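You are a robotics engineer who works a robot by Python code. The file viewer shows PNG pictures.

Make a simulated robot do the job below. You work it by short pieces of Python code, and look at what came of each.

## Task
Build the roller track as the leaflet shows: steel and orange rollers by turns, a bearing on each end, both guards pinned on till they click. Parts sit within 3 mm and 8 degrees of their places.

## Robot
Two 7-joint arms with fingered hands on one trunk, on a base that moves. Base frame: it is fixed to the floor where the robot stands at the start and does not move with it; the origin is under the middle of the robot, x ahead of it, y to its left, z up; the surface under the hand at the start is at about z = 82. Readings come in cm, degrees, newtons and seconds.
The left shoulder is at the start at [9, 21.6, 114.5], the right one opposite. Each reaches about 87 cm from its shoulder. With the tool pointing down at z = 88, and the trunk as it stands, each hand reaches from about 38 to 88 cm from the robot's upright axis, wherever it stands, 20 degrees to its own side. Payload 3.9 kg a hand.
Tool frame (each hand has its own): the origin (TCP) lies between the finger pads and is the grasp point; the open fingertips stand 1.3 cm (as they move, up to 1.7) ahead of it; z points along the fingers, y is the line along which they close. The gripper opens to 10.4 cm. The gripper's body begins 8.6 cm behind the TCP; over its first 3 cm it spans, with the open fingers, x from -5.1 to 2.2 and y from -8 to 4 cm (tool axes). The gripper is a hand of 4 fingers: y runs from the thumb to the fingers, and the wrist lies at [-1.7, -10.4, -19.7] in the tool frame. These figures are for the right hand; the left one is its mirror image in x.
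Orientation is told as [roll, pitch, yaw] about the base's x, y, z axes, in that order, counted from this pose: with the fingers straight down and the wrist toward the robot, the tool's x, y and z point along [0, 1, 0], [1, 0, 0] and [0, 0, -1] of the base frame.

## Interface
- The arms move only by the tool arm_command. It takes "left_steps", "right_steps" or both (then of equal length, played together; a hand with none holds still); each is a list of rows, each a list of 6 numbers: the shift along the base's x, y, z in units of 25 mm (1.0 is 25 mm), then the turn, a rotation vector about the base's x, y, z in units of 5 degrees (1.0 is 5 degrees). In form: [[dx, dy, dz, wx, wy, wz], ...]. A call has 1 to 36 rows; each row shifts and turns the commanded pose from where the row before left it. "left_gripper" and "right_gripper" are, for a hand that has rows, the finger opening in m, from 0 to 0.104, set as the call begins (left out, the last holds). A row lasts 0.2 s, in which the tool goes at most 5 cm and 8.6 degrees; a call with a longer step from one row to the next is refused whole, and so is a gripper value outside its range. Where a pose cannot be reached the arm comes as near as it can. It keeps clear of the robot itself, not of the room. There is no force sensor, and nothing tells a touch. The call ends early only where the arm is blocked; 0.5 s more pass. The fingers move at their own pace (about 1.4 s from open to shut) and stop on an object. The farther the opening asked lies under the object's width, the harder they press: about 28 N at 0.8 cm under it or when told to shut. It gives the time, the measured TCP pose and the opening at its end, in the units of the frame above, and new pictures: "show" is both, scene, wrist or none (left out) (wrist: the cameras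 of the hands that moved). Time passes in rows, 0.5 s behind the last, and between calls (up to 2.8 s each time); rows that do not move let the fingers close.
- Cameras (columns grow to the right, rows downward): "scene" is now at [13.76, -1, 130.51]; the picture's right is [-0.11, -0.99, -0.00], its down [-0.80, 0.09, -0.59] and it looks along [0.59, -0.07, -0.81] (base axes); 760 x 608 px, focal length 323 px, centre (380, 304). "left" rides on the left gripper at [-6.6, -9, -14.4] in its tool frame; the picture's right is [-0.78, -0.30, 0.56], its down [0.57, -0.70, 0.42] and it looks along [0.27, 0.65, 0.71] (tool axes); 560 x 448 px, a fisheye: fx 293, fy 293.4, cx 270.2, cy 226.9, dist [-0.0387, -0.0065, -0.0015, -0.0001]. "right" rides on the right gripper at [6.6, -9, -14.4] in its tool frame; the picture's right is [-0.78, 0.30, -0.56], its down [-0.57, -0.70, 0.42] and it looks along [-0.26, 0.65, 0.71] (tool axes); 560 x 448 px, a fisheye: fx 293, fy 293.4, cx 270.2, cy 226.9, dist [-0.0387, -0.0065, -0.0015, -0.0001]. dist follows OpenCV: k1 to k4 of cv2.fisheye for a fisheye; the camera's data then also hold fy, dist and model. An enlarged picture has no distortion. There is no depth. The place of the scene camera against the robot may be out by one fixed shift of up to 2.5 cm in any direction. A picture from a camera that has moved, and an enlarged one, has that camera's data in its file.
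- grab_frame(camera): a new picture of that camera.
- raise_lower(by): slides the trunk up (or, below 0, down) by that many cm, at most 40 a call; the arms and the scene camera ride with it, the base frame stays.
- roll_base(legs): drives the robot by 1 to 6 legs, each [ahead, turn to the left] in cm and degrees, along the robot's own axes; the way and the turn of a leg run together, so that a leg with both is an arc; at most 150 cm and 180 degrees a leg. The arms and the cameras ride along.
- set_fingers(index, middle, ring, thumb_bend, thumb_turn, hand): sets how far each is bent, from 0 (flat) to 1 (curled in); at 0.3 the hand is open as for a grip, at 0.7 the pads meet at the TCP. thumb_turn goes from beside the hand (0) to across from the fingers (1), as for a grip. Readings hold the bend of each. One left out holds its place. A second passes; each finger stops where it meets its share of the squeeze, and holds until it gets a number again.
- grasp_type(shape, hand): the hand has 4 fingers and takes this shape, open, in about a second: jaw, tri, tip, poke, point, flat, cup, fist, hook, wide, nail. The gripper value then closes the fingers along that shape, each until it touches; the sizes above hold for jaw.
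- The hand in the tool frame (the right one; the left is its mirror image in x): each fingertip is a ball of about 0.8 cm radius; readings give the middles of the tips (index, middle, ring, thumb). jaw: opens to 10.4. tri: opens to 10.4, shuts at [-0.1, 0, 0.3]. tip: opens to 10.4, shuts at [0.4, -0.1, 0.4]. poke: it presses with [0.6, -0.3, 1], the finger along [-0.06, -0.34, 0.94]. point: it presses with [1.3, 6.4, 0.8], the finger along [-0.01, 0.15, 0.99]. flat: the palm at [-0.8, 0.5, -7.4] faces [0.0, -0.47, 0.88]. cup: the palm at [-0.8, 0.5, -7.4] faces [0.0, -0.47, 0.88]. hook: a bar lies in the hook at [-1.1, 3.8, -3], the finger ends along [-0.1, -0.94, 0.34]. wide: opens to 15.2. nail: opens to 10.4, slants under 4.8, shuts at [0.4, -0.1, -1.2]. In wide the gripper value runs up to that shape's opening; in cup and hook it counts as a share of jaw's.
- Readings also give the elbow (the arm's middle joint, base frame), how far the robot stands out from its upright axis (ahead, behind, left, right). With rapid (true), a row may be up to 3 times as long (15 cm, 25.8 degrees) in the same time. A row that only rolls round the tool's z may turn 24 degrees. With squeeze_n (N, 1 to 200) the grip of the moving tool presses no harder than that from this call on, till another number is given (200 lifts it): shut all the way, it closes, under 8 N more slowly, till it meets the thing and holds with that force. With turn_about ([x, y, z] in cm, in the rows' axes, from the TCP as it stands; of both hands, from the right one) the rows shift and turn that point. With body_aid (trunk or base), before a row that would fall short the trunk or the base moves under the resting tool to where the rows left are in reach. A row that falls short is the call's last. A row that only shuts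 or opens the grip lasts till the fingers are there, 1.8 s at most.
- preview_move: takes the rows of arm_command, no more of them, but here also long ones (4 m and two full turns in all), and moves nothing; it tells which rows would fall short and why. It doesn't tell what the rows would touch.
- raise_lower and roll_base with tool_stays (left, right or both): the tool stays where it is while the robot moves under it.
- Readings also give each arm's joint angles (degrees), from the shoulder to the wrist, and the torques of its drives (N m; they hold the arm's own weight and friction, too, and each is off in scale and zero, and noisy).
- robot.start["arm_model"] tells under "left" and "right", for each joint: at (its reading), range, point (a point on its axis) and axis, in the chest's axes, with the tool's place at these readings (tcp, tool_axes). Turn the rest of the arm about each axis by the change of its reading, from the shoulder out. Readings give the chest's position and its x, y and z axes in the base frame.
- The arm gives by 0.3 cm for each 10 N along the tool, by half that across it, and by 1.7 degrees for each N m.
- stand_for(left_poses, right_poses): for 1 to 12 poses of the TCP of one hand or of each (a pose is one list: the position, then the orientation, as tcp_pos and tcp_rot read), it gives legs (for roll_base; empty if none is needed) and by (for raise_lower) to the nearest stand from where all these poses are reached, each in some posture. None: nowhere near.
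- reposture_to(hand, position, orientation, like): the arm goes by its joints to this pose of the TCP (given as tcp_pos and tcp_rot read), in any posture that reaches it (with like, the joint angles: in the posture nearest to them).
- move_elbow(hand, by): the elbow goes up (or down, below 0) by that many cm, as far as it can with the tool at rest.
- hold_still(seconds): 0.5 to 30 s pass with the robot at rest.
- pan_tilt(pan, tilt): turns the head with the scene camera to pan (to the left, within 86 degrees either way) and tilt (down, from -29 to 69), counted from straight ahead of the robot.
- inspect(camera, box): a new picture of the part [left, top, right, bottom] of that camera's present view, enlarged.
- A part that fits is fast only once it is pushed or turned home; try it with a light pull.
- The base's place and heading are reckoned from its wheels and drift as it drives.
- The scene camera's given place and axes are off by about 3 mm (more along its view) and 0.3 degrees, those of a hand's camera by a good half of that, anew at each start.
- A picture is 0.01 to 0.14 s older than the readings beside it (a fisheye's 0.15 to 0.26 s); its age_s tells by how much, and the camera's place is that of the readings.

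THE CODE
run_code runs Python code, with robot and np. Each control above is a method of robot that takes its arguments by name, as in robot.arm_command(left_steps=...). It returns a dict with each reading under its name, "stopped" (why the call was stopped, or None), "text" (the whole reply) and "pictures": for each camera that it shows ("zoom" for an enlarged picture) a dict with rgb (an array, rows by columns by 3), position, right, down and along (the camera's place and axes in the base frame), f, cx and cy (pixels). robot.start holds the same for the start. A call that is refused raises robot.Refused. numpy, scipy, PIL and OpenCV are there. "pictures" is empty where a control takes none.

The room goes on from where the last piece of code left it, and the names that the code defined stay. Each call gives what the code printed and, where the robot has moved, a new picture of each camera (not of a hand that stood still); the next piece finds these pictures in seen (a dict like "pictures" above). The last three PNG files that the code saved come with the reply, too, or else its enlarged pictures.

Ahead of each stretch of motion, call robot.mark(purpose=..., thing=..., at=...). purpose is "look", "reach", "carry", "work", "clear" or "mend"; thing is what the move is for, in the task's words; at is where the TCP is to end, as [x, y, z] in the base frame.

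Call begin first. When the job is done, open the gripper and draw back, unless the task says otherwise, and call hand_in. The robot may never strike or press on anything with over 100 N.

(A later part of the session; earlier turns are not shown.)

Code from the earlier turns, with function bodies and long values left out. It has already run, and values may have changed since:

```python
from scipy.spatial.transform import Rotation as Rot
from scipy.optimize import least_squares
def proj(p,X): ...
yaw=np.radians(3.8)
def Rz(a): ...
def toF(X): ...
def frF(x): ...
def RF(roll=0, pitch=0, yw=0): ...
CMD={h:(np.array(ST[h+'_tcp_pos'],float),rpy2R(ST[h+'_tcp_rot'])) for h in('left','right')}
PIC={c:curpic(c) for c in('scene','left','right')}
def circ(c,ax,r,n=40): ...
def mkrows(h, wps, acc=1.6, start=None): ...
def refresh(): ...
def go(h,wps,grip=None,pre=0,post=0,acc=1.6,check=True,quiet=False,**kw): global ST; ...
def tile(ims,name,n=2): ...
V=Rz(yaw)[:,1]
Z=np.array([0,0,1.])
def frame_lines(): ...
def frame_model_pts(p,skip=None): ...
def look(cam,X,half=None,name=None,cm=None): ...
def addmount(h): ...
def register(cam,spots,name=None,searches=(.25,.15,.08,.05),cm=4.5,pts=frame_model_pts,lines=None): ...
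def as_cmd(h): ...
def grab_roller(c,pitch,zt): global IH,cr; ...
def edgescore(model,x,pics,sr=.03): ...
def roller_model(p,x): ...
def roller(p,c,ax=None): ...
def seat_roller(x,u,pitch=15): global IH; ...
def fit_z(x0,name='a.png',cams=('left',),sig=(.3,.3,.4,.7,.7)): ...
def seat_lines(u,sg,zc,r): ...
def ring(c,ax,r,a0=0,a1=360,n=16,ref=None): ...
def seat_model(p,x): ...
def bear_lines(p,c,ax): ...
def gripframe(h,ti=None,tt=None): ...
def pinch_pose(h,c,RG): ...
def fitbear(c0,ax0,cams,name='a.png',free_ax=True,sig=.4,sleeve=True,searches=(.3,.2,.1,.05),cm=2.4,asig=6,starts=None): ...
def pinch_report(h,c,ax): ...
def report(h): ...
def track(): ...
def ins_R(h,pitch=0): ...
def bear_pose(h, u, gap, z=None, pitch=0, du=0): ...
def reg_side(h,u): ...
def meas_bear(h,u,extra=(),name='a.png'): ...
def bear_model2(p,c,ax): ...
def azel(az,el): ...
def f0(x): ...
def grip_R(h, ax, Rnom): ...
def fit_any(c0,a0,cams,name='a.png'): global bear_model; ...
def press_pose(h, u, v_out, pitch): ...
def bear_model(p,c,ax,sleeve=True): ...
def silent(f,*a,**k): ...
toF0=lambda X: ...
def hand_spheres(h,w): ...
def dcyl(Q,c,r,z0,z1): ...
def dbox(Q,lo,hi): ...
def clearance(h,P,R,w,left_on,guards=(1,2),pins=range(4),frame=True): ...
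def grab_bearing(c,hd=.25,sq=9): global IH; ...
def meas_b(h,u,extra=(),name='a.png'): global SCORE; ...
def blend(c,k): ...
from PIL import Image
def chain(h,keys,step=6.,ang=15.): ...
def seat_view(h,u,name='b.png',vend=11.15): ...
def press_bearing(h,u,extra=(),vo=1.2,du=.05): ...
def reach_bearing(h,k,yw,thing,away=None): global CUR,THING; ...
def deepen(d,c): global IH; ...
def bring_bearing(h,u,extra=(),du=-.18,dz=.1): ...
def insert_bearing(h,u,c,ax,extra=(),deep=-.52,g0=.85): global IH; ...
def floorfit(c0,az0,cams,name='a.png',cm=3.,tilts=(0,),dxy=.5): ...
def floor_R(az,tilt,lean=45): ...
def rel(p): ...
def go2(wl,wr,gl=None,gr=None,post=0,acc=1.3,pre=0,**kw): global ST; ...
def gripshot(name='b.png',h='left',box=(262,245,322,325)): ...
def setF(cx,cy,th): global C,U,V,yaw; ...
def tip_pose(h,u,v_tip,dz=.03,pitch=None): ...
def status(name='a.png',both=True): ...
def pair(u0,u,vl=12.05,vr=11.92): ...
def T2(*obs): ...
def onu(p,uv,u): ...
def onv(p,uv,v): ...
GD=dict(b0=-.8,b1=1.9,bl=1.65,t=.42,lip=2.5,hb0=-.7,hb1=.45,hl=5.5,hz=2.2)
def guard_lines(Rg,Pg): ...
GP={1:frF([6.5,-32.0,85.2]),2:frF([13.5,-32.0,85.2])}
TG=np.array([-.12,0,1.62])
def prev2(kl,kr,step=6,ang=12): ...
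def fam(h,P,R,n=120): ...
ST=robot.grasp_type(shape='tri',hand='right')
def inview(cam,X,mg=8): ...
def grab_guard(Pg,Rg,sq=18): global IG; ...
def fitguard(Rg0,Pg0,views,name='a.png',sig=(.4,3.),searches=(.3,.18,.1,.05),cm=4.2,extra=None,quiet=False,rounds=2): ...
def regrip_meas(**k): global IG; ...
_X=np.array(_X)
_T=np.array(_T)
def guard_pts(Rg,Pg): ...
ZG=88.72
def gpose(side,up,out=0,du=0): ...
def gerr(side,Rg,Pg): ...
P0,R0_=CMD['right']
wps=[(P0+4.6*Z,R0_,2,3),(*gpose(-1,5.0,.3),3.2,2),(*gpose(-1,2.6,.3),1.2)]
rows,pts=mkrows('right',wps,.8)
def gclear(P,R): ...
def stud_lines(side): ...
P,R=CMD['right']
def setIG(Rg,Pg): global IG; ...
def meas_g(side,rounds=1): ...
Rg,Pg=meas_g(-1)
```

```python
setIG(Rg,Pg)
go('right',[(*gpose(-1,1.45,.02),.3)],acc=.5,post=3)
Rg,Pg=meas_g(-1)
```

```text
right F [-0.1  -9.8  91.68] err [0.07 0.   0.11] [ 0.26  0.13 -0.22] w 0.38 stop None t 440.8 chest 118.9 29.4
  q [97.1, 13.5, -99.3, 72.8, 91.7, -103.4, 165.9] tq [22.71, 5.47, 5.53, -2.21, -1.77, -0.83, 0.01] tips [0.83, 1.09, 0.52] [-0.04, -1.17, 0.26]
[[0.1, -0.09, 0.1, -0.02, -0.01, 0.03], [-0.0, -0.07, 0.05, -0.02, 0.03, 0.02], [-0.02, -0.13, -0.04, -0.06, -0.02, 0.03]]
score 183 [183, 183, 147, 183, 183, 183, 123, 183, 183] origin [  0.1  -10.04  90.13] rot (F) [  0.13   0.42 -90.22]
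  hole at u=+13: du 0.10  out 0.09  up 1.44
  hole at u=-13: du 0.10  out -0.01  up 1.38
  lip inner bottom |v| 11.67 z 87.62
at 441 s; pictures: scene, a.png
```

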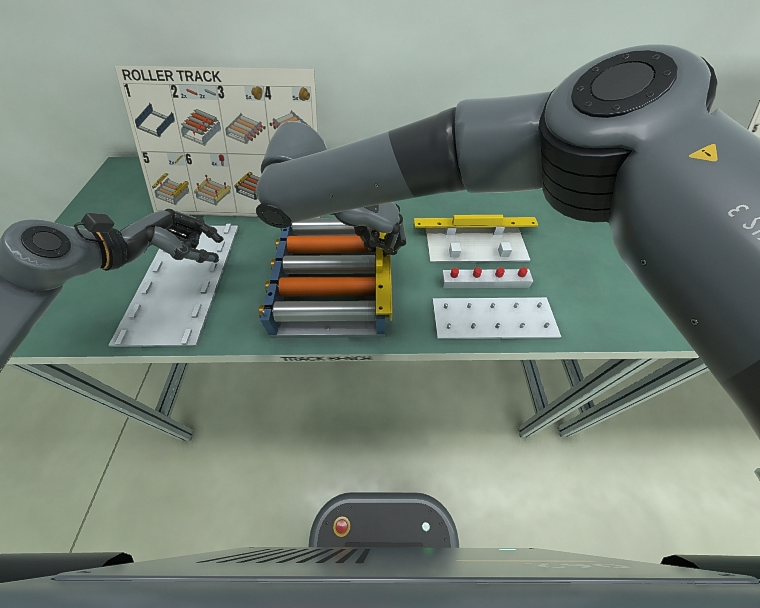

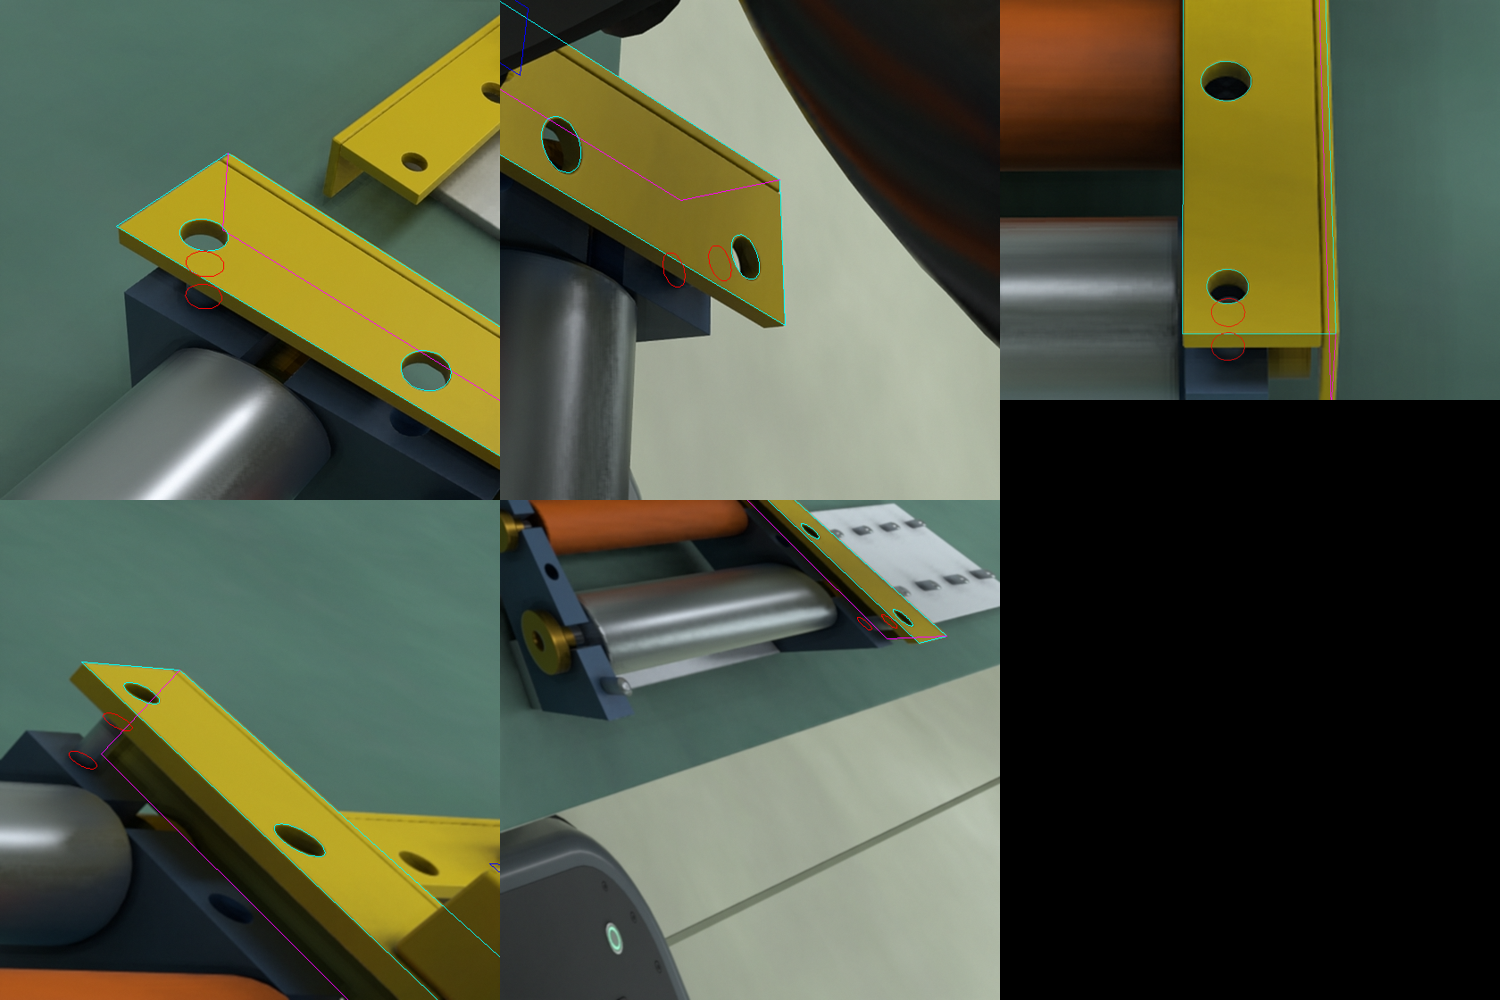

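```python
Pc,Rc=CMD['right']; setIG(Rg,Pg)
Pa,Ra=gpose(-1,1.25,.01,du=.02); Pb,Rb=gpose(-1,-.08,.01,du=.02)
robot.mark(purpose='carry',thing='guard for the right rail',at=Pb.tolist())
go('right',[(Pa,Ra,.2,.05),(Pb,Rb,.3)],acc=.4,post=2)
Rg,Pg=meas_g(-1)
```

```text
right F [-0.12 -9.8  90.36] err [ 0.13 -0.04  0.27] [-0.02  0.    0.06] w 0.41 stop None t 442.5 chest 118.9 29.4
  q [95.9, 12.0, -100.3, 71.4, 90.6, -103.0, 165.7] tq [21.0, 5.29, 5.21, -1.61, -1.22, -0.6, -0.04] tips [0.83, 1.09, 0.52] [-0.04, -1.17, 0.26]
[[-0.08, 0.02, -0.03, 0.0, -0.01, 0.0], [-0.02, -0.08, 0.01, 0.02, 0.0, -0.03], [-0.0, -0.14, -0.02, -0.0, 0.01, 0.01]]
score 142 [141, 101, 131, 141, 138, 142, 104, 141, 126] origin [ -0.02 -10.01  88.77] rot (F) [ -0.08   0.16 -90.04]
  hole at u=+13: du -0.02  out 0.01  up 0.04
  hole at u=-13: du -0.02  out -0.00  up 0.07
  lip inner bottom |v| 11.65 z 86.27
at 443 s; pictures: scene, right, a.png
```

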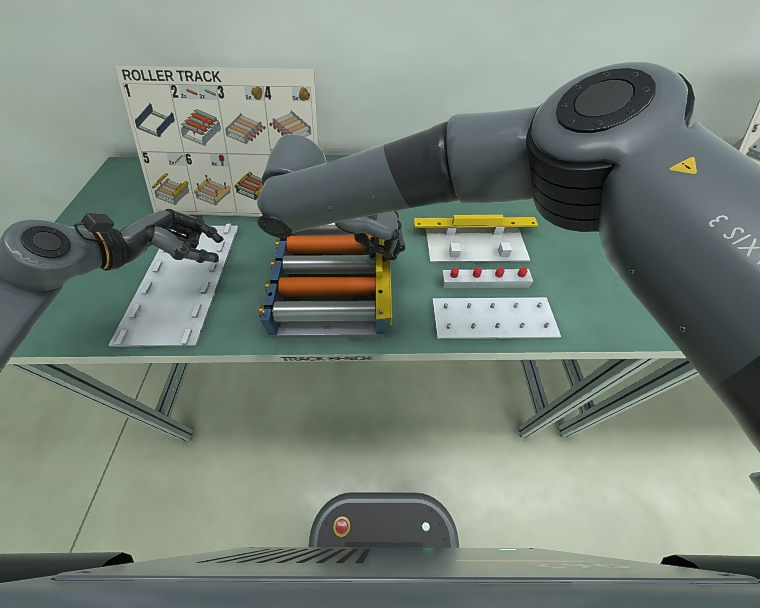

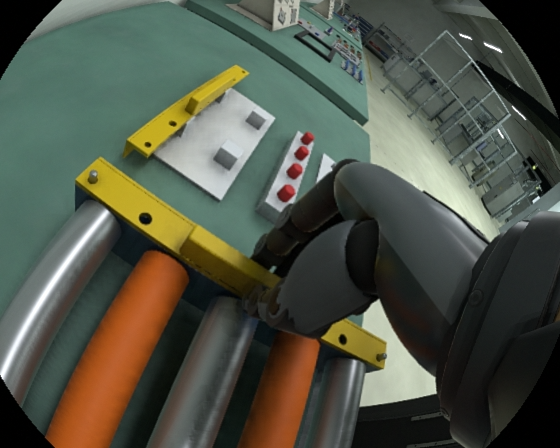

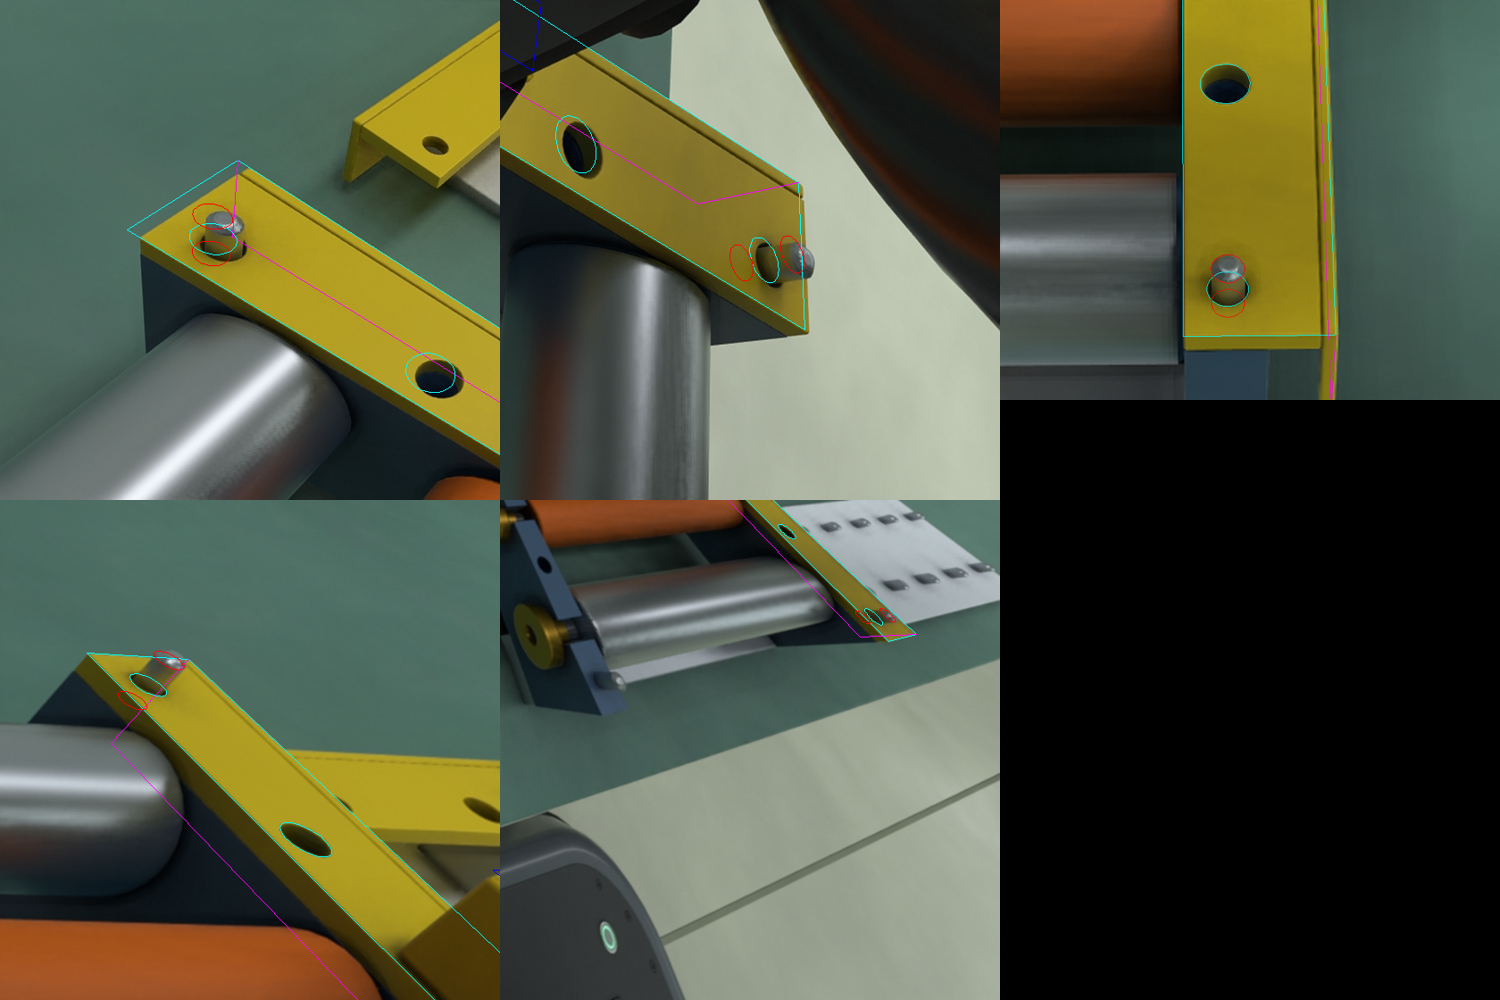

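```python
ZG=88.76
P0,R0_=CMD['right']; Pg2=GP[2]+Rz(yaw)@TG+.1*V
robot.mark(purpose='reach',thing='guard for the left rail',at=Pg2.tolist())
go('right',[(P0+6*Z,R0_,2,3),(Pg2+7.5*Z,RF(),4.2,3),(Pg2+2.6*Z,RF(),2)],grip=3.2,pre=3,post=2,acc=1.1)
refresh(); addmount('right'); as_cmd('right')
Rg,Pg=fitguard(Rz(yaw),GP[2],[('right',11),('right',-11.5)],rounds=1)
```

```text
right F [ 13.39 -31.97  89.62] err [ 0.01 -0.07  0.2 ] [-0.1  -0.    0.08] w 3.26 stop None t 448.7 chest 119.23 29.4
  q [91.8, 55.8, -116.3, 87.5, 59.8, -31.8, 76.2] tq [23.27, 5.16, 6.26, -2.67, -1.31, 0.18, 0.06] tips [0.92, 2.4, 0.4] [0.01, -2.49, 0.26]
score 64 [64, 64, 51, 64, 50, 49, 48, 64, 59] origin [ 13.42 -31.87  84.97] rot (F) [ 0.1  -0.38 -0.01]
at 449 s; pictures: scene, right, a.png
```

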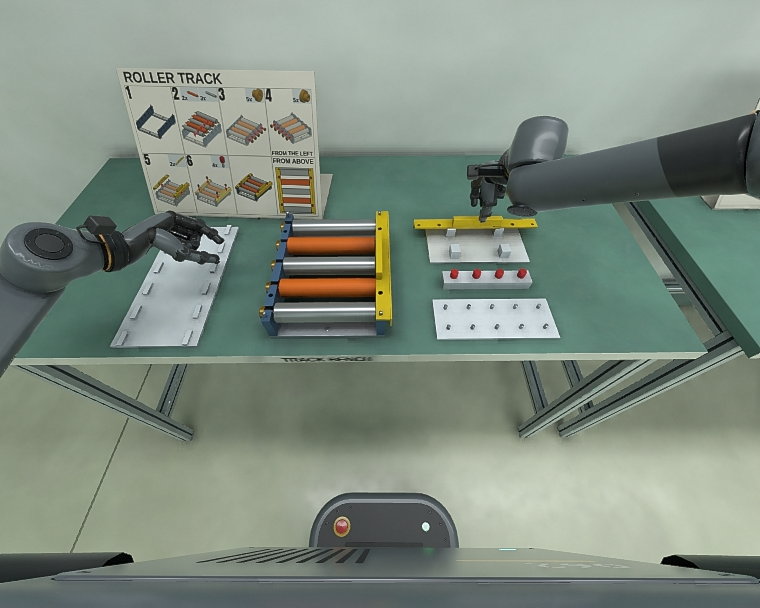

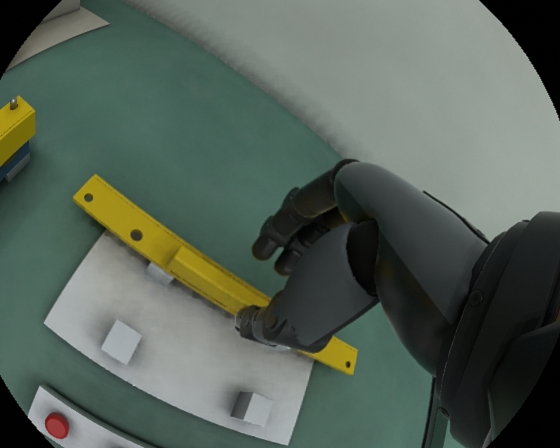

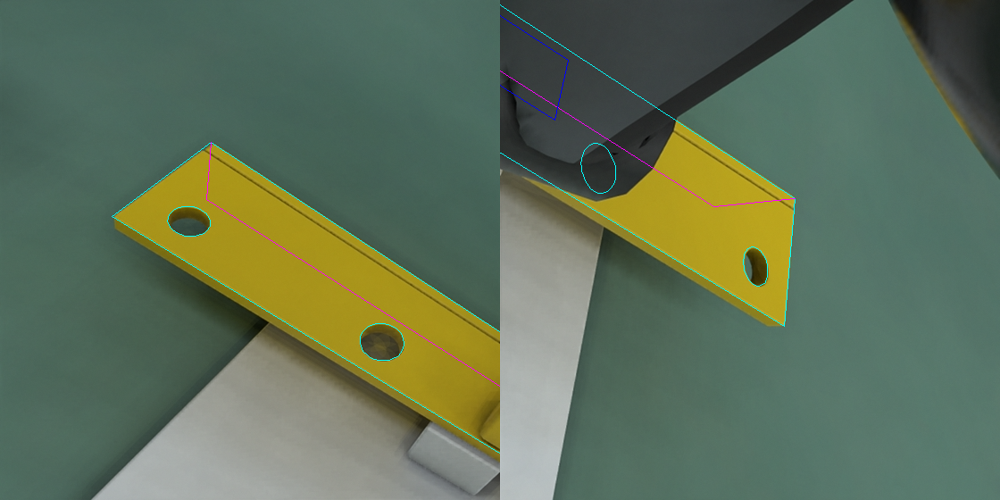

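```python
Rt=RF(0,0,-1.0); Pt=Pg+Rz(yaw)@TG+.1*V+.03*Z
go('right',[(Pt,Rt,.9)],acc=.6,quiet=True)
go('right',[],grip=0,post=5,squeeze_n=18)
print(ST['right_fingertips'])
P,R=CMD['right']; IG=(R.T@Rg,R.T@(Pg-P))
ok=2.0<ST['right_fingertips'][0][1]-ST['right_fingertips'][3][1]<2.8
if ok:
    robot.mark(purpose='carry',thing='guard for the left rail',at=frF([0,9.9,90.4]).tolist())
    go('right',[(P+4*Z,R,1.0)],acc=.6,post=2)
    IG=(IG[0]@Rot.from_euler('xyz',[-1.5,.5,1.0],degrees=True).as_matrix(),IG[1])
Rg,Pg=regrip_meas()
```

```text
right F [ 13.32 -31.77  86.89] err [0.02 0.   0.27] [-0.1  -0.1  -0.02] w 0.56 stop None t 452.3 chest 119.23 29.4
  q [88.1, 53.9, -115.5, 85.4, 55.3, -31.5, 80.0] tq [22.26, 4.65, 6.11, -2.63, -1.1, 0.26, 0.07] tips [0.78, 1.15, 0.43] [-0.09, -1.19, 0.27]
[[0.78, 1.15, 0.43], [-1.12, 1.04, 0.39], [-2.97, -0.73, -6.09], [-0.09, -1.19, 0.27]]
right F [ 13.48 -31.9   90.82] err [ 0.18 -0.13  0.2 ] [-0.1  -0.1  -0.02] w 0.55 stop None t 454.1 chest 119.19 29.4
  q [93.3, 56.5, -115.9, 88.7, 61.2, -33.6, 76.0] tq [23.63, 3.93, 6.66, -3.51, -1.39, 0.28, 0.01] tips [0.78, 1.15, 0.43] [-0.09, -1.19, 0.27]
score 54 [18, 32, 18, 32, 18, 21, 17, 19, 18, 54, 36, 53, 18, 35, 33, 53, 31] origin [ 13.98 -31.95  89.11] rot (F) [-0.94 -0.54  0.22]
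in hand [-0.17  0.68  1.51]
at 454 s; pictures: scene, right, a.png
```

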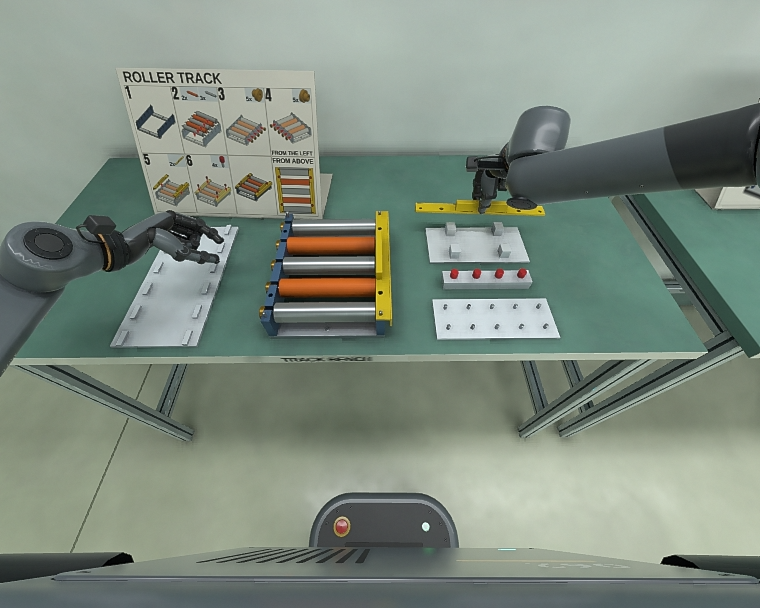

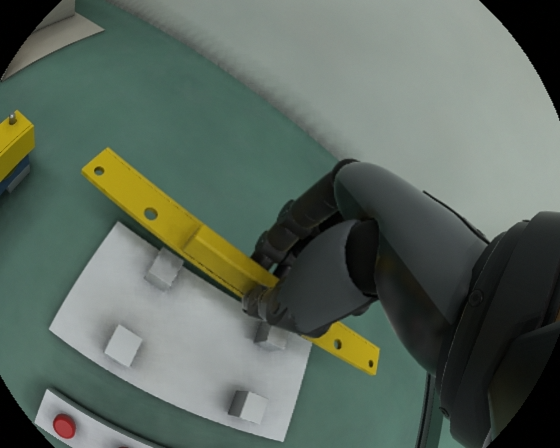

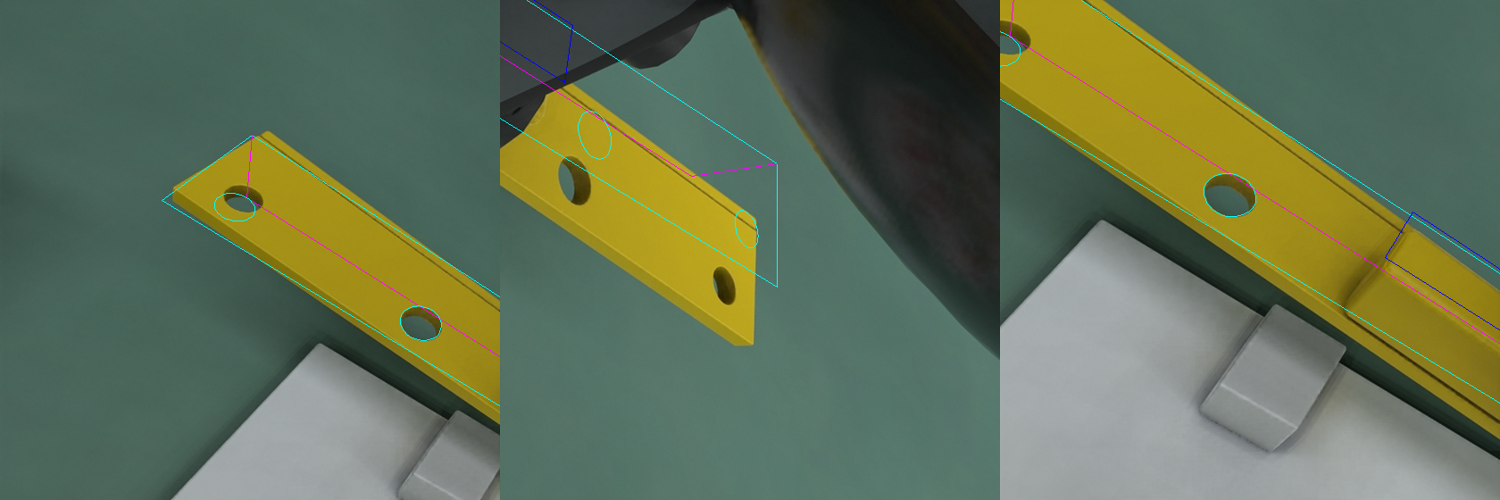

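```python
def init_guard(Rg0,Pg0,obs):
    def pose(x): return Rg0@Rot.from_rotvec(np.radians(x[3:])).as_matrix(),Pg0+Rg0@x[:3]
    def f(x):
        Rg,Pg=pose(x); return np.r_[np.concatenate([proj(PIC[c],Pg+Rg@np.array([0,a,0]))-np.array(uv) for c,a,uv in obs]),x[:3]/1.,x[3:]/np.array([8,2,8])]
    r=least_squares(f,np.zeros(6)); print(r.x.round(2),np.abs(r.fun[:-6]).max().round(1)); return pose(r.x)
P,R=CMD['right']
Rg,Pg=init_guard(Rz(yaw),P+R@np.array([0,.15,1.6]),[('right',13,(99,171)),('right',8.4,(151,213.5)),('right',-8.4,(338.5,344)),('right',-13,(371,363.5))])
setIG(Rg,Pg); Rg,Pg=regrip_meas(rounds=1)
```

```text
[ 0.07 -0.17 -0.08  0.5   0.   -2.77] 0.2
score 93 [93, 93, 70, 93, 71, 70, 71, 93, 93] origin [ 13.54 -31.94  88.9 ] rot (F) [ 0.48  0.93 -2.85]
in hand [-0.17  0.24  1.72]
at 454 s; pictures: a.png
```

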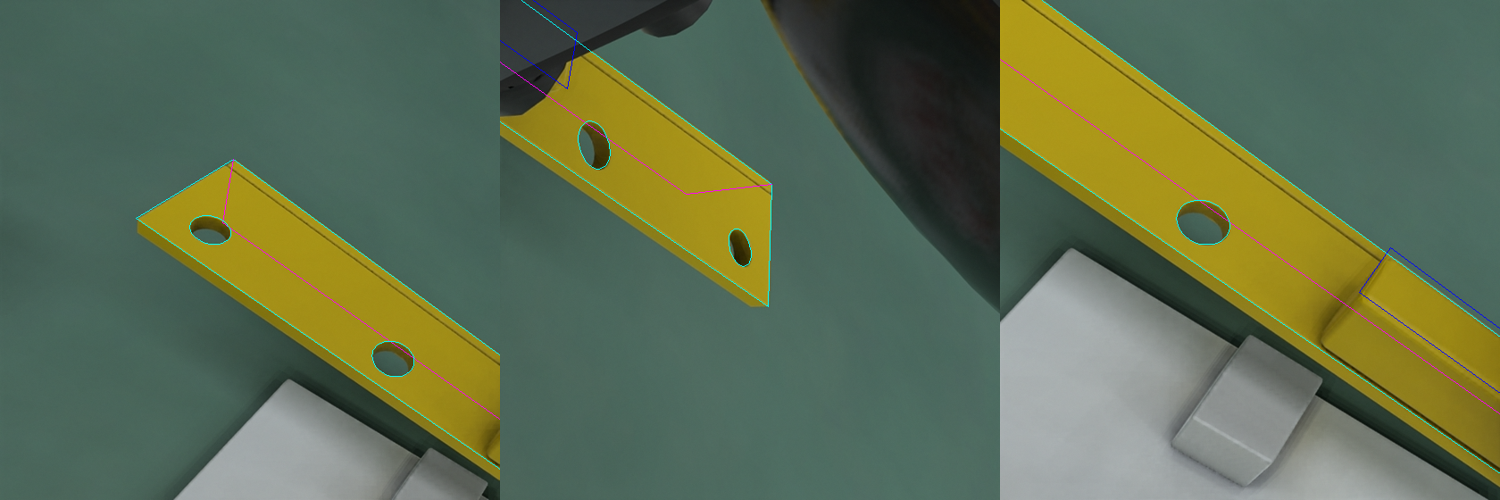

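```python
P0,R0_=CMD['right']
wps=[(P0+6.2*Z,R0_,2.2,3.5),(*gpose(1,6.0,.3),3.4,2.5),(*gpose(1,2.5,.25),1.3)]
rows,pts=mkrows('right',wps,.8); print(len(rows))
def gclear2(P,R):
    Rg=R@IG[0]; Pg=P+R@IG[1]
    Q=np.array([toF(Pg+Rg@np.array([b,a,z])) for a in np.linspace(-14,14,57) for b,z in((1.8,-2.5),(-.8,-.42))])
    return round(float(min(gclear(P,R),dbox(Q,[-5.5,-10.5,82],[5.5,-9.2,91]).min(),dbox(Q,[-14,-11.9,82],[14,-9.2,88.8]).min(),dbox(Q,[17.5,2,82],[30,45,120]).min())),1)
print([gclear2(*p) for p in pts]); assert min(gclear2(*p) for p in pts)>1
go('right',wps,acc=.8,post=3)
Rg,Pg=meas_g(1)
```

```text
23
[6.0, 6.3, 6.5, 6.3, 5.3, 4.0, 3.8, 2.5, 1.8, 1.7, 1.9, 2.6, 2.8, 3.7, 3.8, 2.9, 1.6, 2.5, 2.6, 2.3, 2.0, 1.6, 1.4]
right F [-0.12  9.92 93.26] err [ 0.06 -0.06  0.29] [ 0.08  0.11 -0.48] w 0.59 stop None t 459.4 chest 119.51 29.4
  q [89.0, 12.5, -81.2, 61.5, 113.0, -48.5, -36.1] tq [23.66, 5.0, 6.96, 0.04, -0.69, 0.77, 0.04] tips [0.84, 1.06, 0.32] [-0.07, -1.31, 0.26]
[[0.09, -0.18, -0.02, -0.02, -0.05, 0.1], [0.01, -0.07, 0.01, 0.04, 0.05, -0.06], [0.03, 0.11, 0.06, -0.04, -0.03, -0.02]]
score 157 [114, 126, 90, 125, 95, 155, 125, 157, 121] origin [ 0.2  10.09 91.53] rot (F) [-0.01 -0.14 91.04]
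  hole at u=-13: du 0.20  out -0.14  up 2.77
  hole at u=+13: du 0.20  out 0.33  up 2.77
  lip inner bottom |v| 11.75 z 89.03
at 459 s; pictures: scene, right, a.png
```

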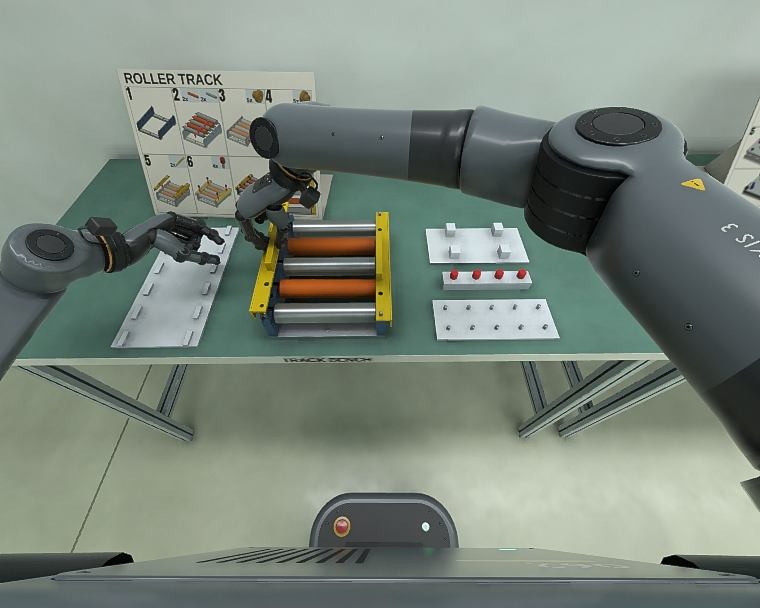

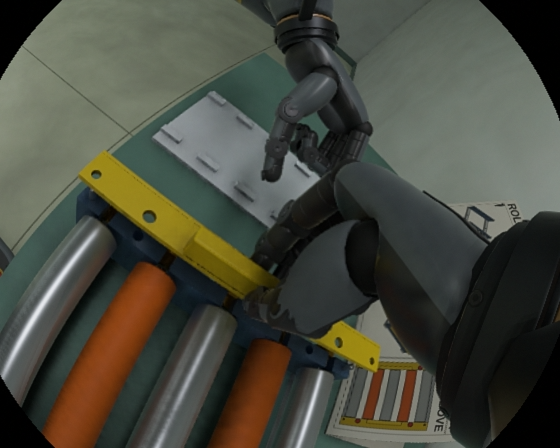

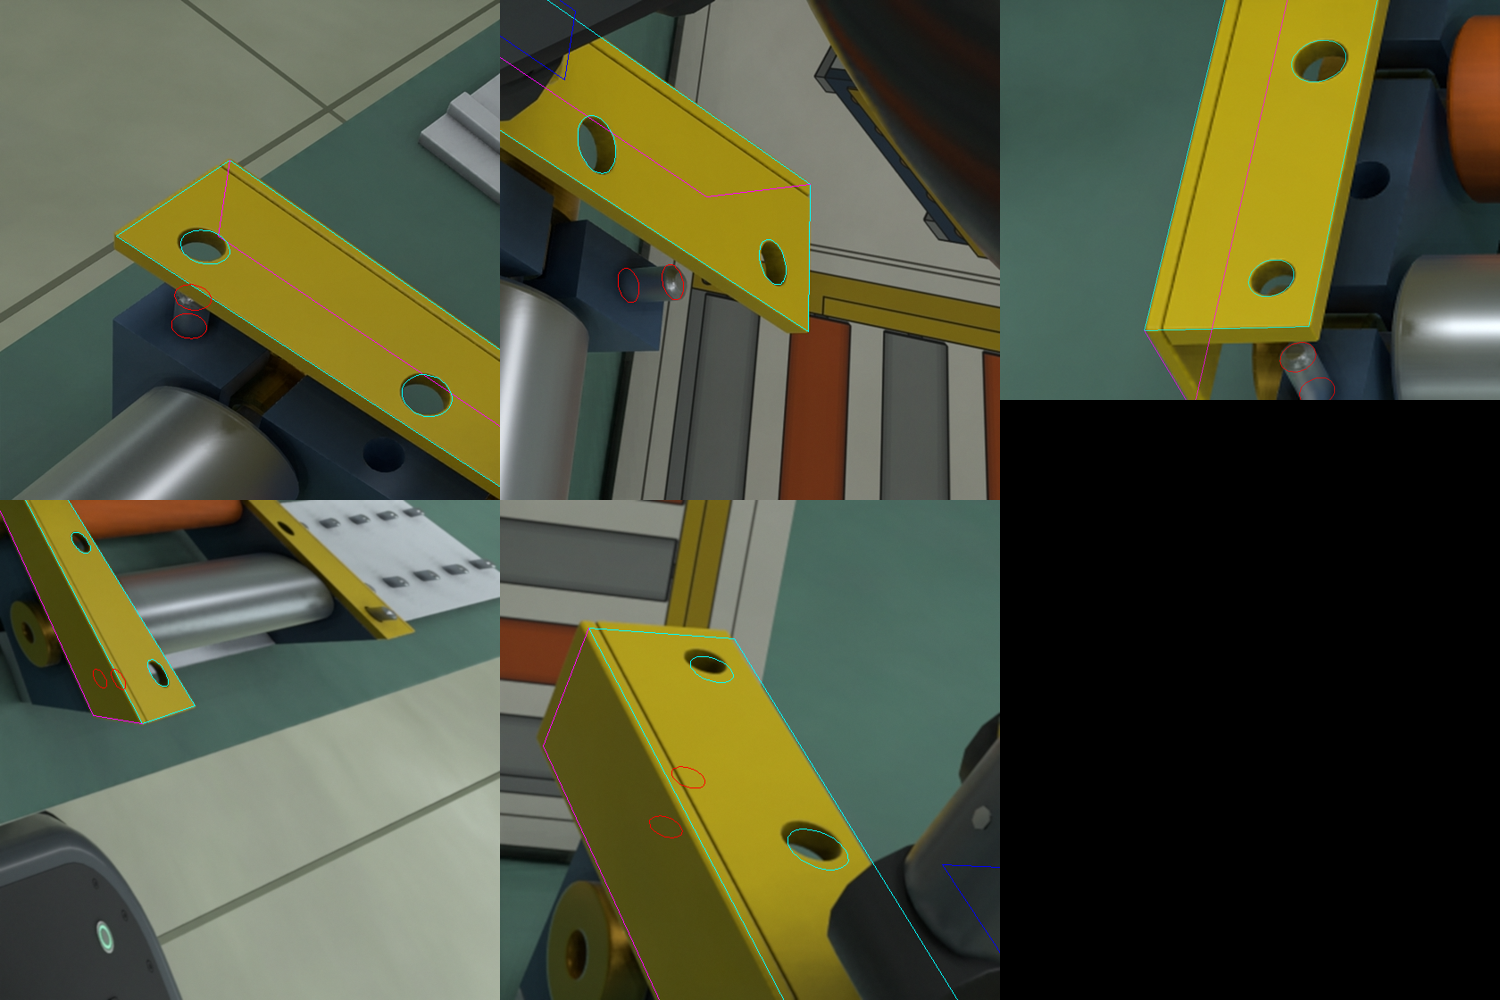

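```python
GR=(Rz(yaw-np.pi/2),frF([-.01,-10.0,ZG]))
def pts_half(p):
    X,T=frame_model_pts(None); X=np.array(X);T=np.array(T); k=np.array([toF(x)[1]>0 for x in X]); A,B=guard_pts(*GR)
    return np.r_[X[k],A],np.r_[T[k],B]
def meas_g2(rounds=1,fresh=True):
    if fresh: refresh()
    silent(register,'right',[(11,10,88.3),(6,10,88.3),(-10,10,88.3),(-13,10,88.3),(-6,10,88.3)],cm=3.5,searches=(.2,.12,.07,.05),pts=pts_half)
    silent(register,'scene',[(-11,-10.4,88.7),(10,-10.4,88.7),(-12,9.5,88.3),(-6,9.5,88.3)],cm=3.8,searches=(.2,.12,.07,.05),pts=pts_half,name='s.png',lines=lambda:frame_lines()[:8]+guard_lines(*GR))
    print([PIC[c]['_d'].round(2).tolist() for c in('right','scene')])
    P,R=CMD['right']
    Rg,Pg=fitguard(R@IG[0],P+R@IG[1],[('right',11.5),('right',-12),('scene',11)],extra=stud_lines(1),cm=3.6,rounds=rounds); gerr(1,Rg,Pg); return Rg,Pg
setIG(Rg,Pg); Rg,Pg=meas_g2()
```

```text
[[0.09, -0.18, -0.02, -0.02, -0.06, 0.1], [0.01, -0.1, -0.04, 0.07, 0.02, -0.02]]
score 112 [112, 112, 73, 112, 76, 86, 86, 112, 92] origin [ 0.16 10.05 91.6 ] rot (F) [ 0.07 -0.36 91.06]
  hole at u=-13: du 0.16  out -0.19  up 2.85
  hole at u=+13: du 0.15  out 0.30  up 2.82
  lip inner bottom |v| 11.72 z 89.11
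at 459 s; pictures: s.png, a.png
```

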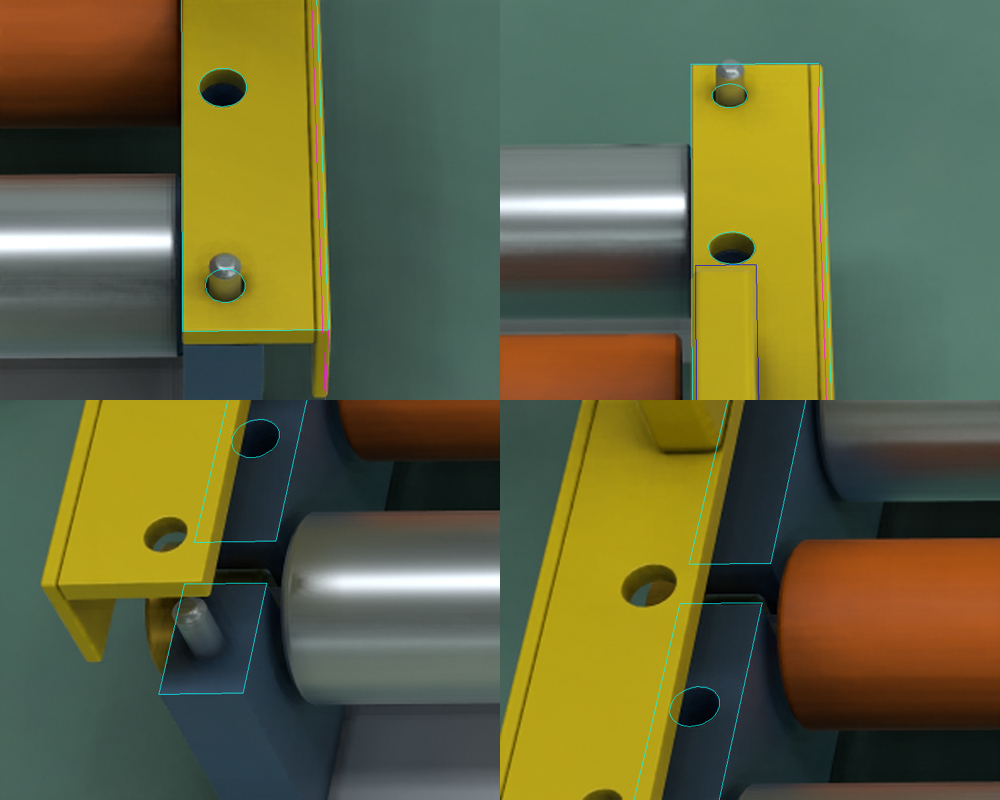

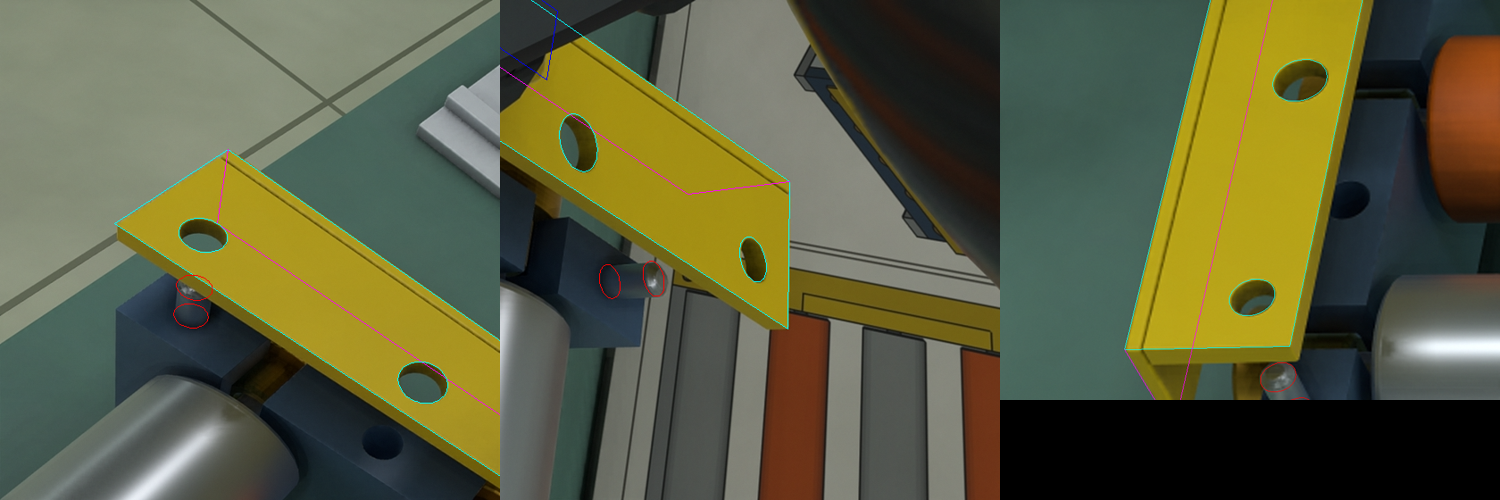

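```python
setIG(Rg,Pg)
go('right',[(*gpose(1,2.35,.15),.5,.2),(*gpose(1,1.5,.04),.45)],acc=.5,post=3)
Rg,Pg=meas_g2()
```

```text
right F [-0.1   9.92 91.86] err [ 0.24 -0.06  0.22] [ 0.15  0.18 -0.11] w 0.58 stop None t 460.9 chest 119.51 29.4
  q [88.0, 11.8, -82.1, 61.2, 111.8, -47.3, -35.1] tq [23.46, 4.83, 6.94, -0.06, -0.72, 0.79, 0.04] tips [0.84, 1.02, 0.42] [-0.07, -1.31, 0.26]
[[-0.11, -0.15, -0.01, -0.02, 0.03, -0.03], [0.01, -0.1, -0.03, 0.07, 0.02, -0.02]]
score 110 [110, 110, 72, 110, 79, 110, 88, 110, 96] origin [ 0.06 10.04 90.16] rot (F) [-0.4   0.09 89.43]
  hole at u=-13: du 0.06  out 0.17  up 1.31
  hole at u=+13: du 0.06  out -0.09  up 1.50
  lip inner bottom |v| 11.69 z 87.66
at 461 s; pictures: scene, right, s.png, a.png
```

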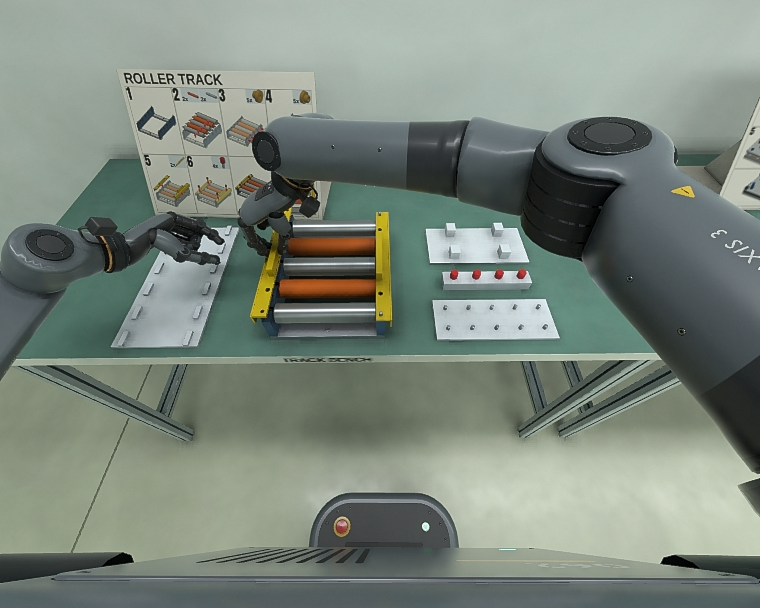

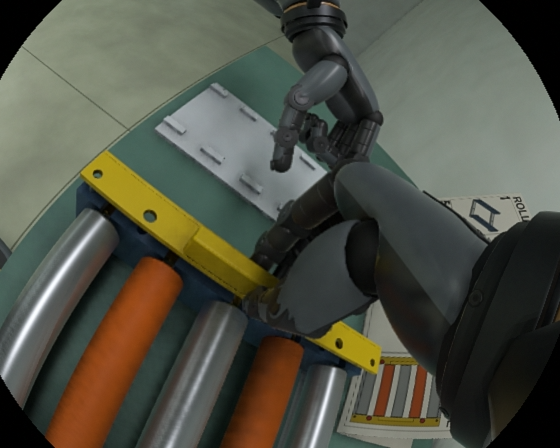

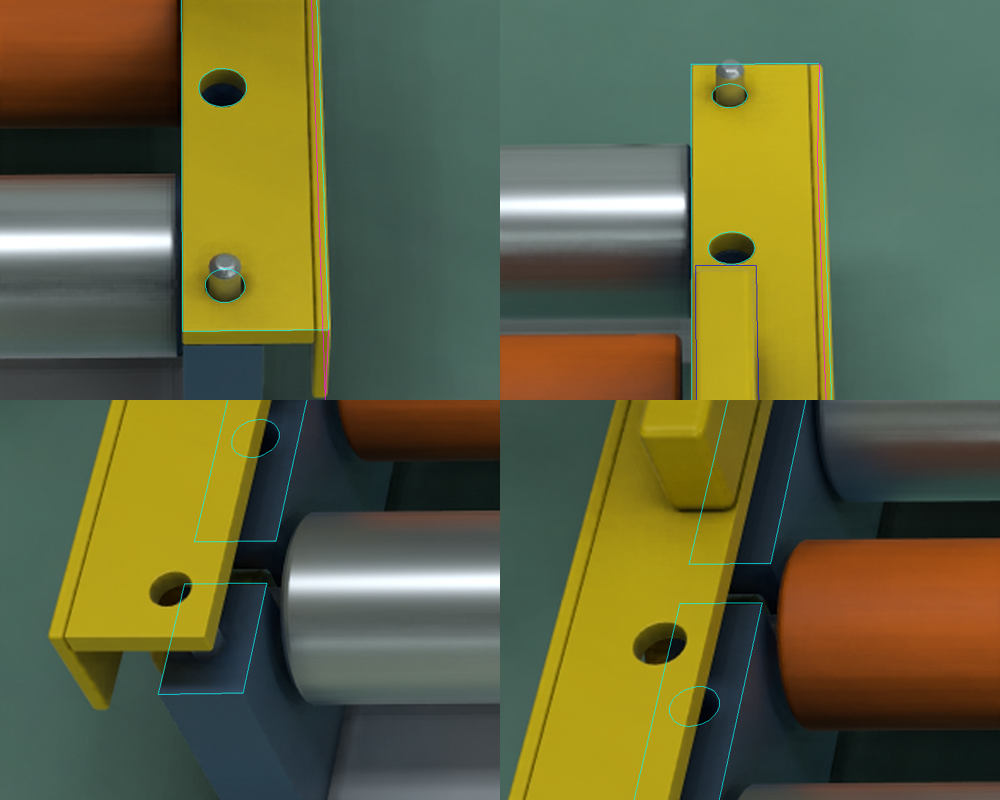

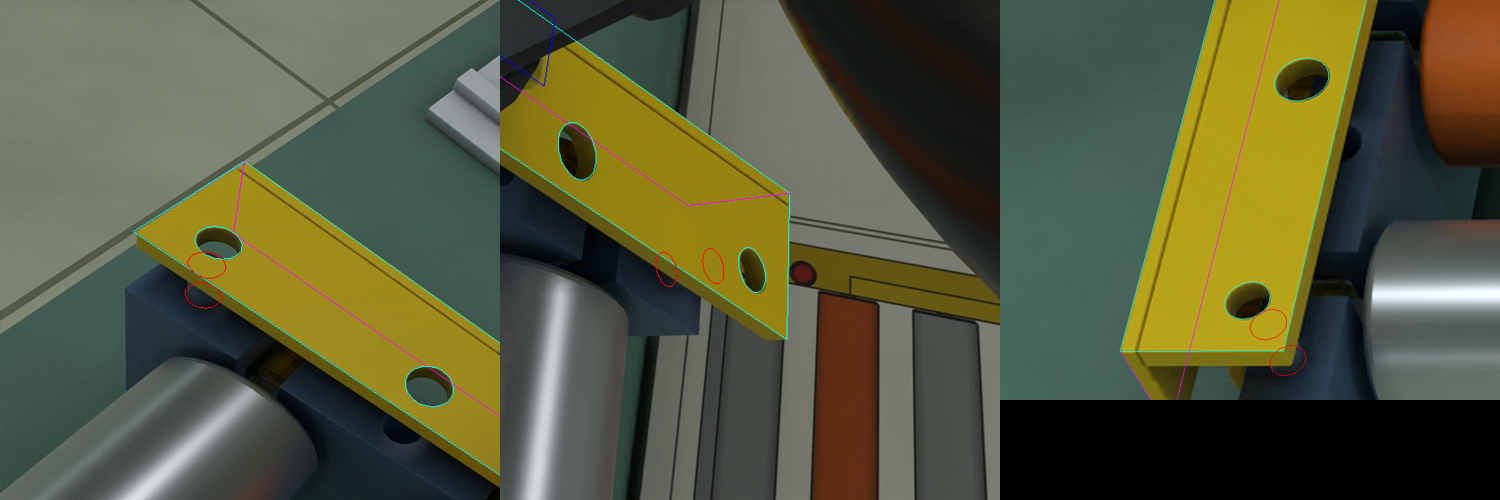

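```python
setIG(Rg,Pg)
Pa,Ra=gpose(1,1.35,.0); Pb,Rb=gpose(1,-.08,.0)
robot.mark(purpose='carry',thing='guard for the left rail',at=Pb.tolist())
go('right',[(Pa,Ra,.15,.02),(Pb,Rb,.28)],acc=.25,post=2)
refresh()
silent(register,'scene',[(-11,-10.4,88.7),(10,-10.4,88.7),(-2,-10.4,88.7)],cm=3.8,searches=(.2,.12,.07,.05),pts=lambda p:guard_pts(*GR))
Rg,Pg=fitguard(Rz(yaw+np.pi/2),frF([0,10,ZG]),[('scene',11),('scene',-11)],extra=stud_lines(1),cm=3.6,rounds=0,name='b.png'); gerr(1,Rg,Pg)
tile([Image.fromarray(look(c,frF([u,10.3,88.7]),cm=3.5)['rgb']).resize((400,400)) for c in('right','left') for u in(-12,12)],'a.png',4)
```

```text
right F [-0.25  9.99 90.48] err [0.13 0.06 0.32] [-0.05 -0.02 -0.18] w 0.59 stop None t 463.0 chest 119.51 29.4
  q [86.4, 11.1, -82.1, 60.4, 111.3, -47.0, -36.6] tq [22.49, 4.41, 6.07, -0.17, -0.9, 0.16, 0.04] tips [0.84, 1.02, 0.42] [-0.07, -1.31, 0.26]
score 40 [40] origin [-0.19  9.93 88.81] rot (F) [ 0.61 -0.22 90.23]
  hole at u=-13: du -0.19  out -0.12  up 0.18
  hole at u=+13: du -0.19  out -0.02  up -0.09
  lip inner bottom |v| 11.59 z 86.31
at 463 s; pictures: scene, right, b.png, a.png
```

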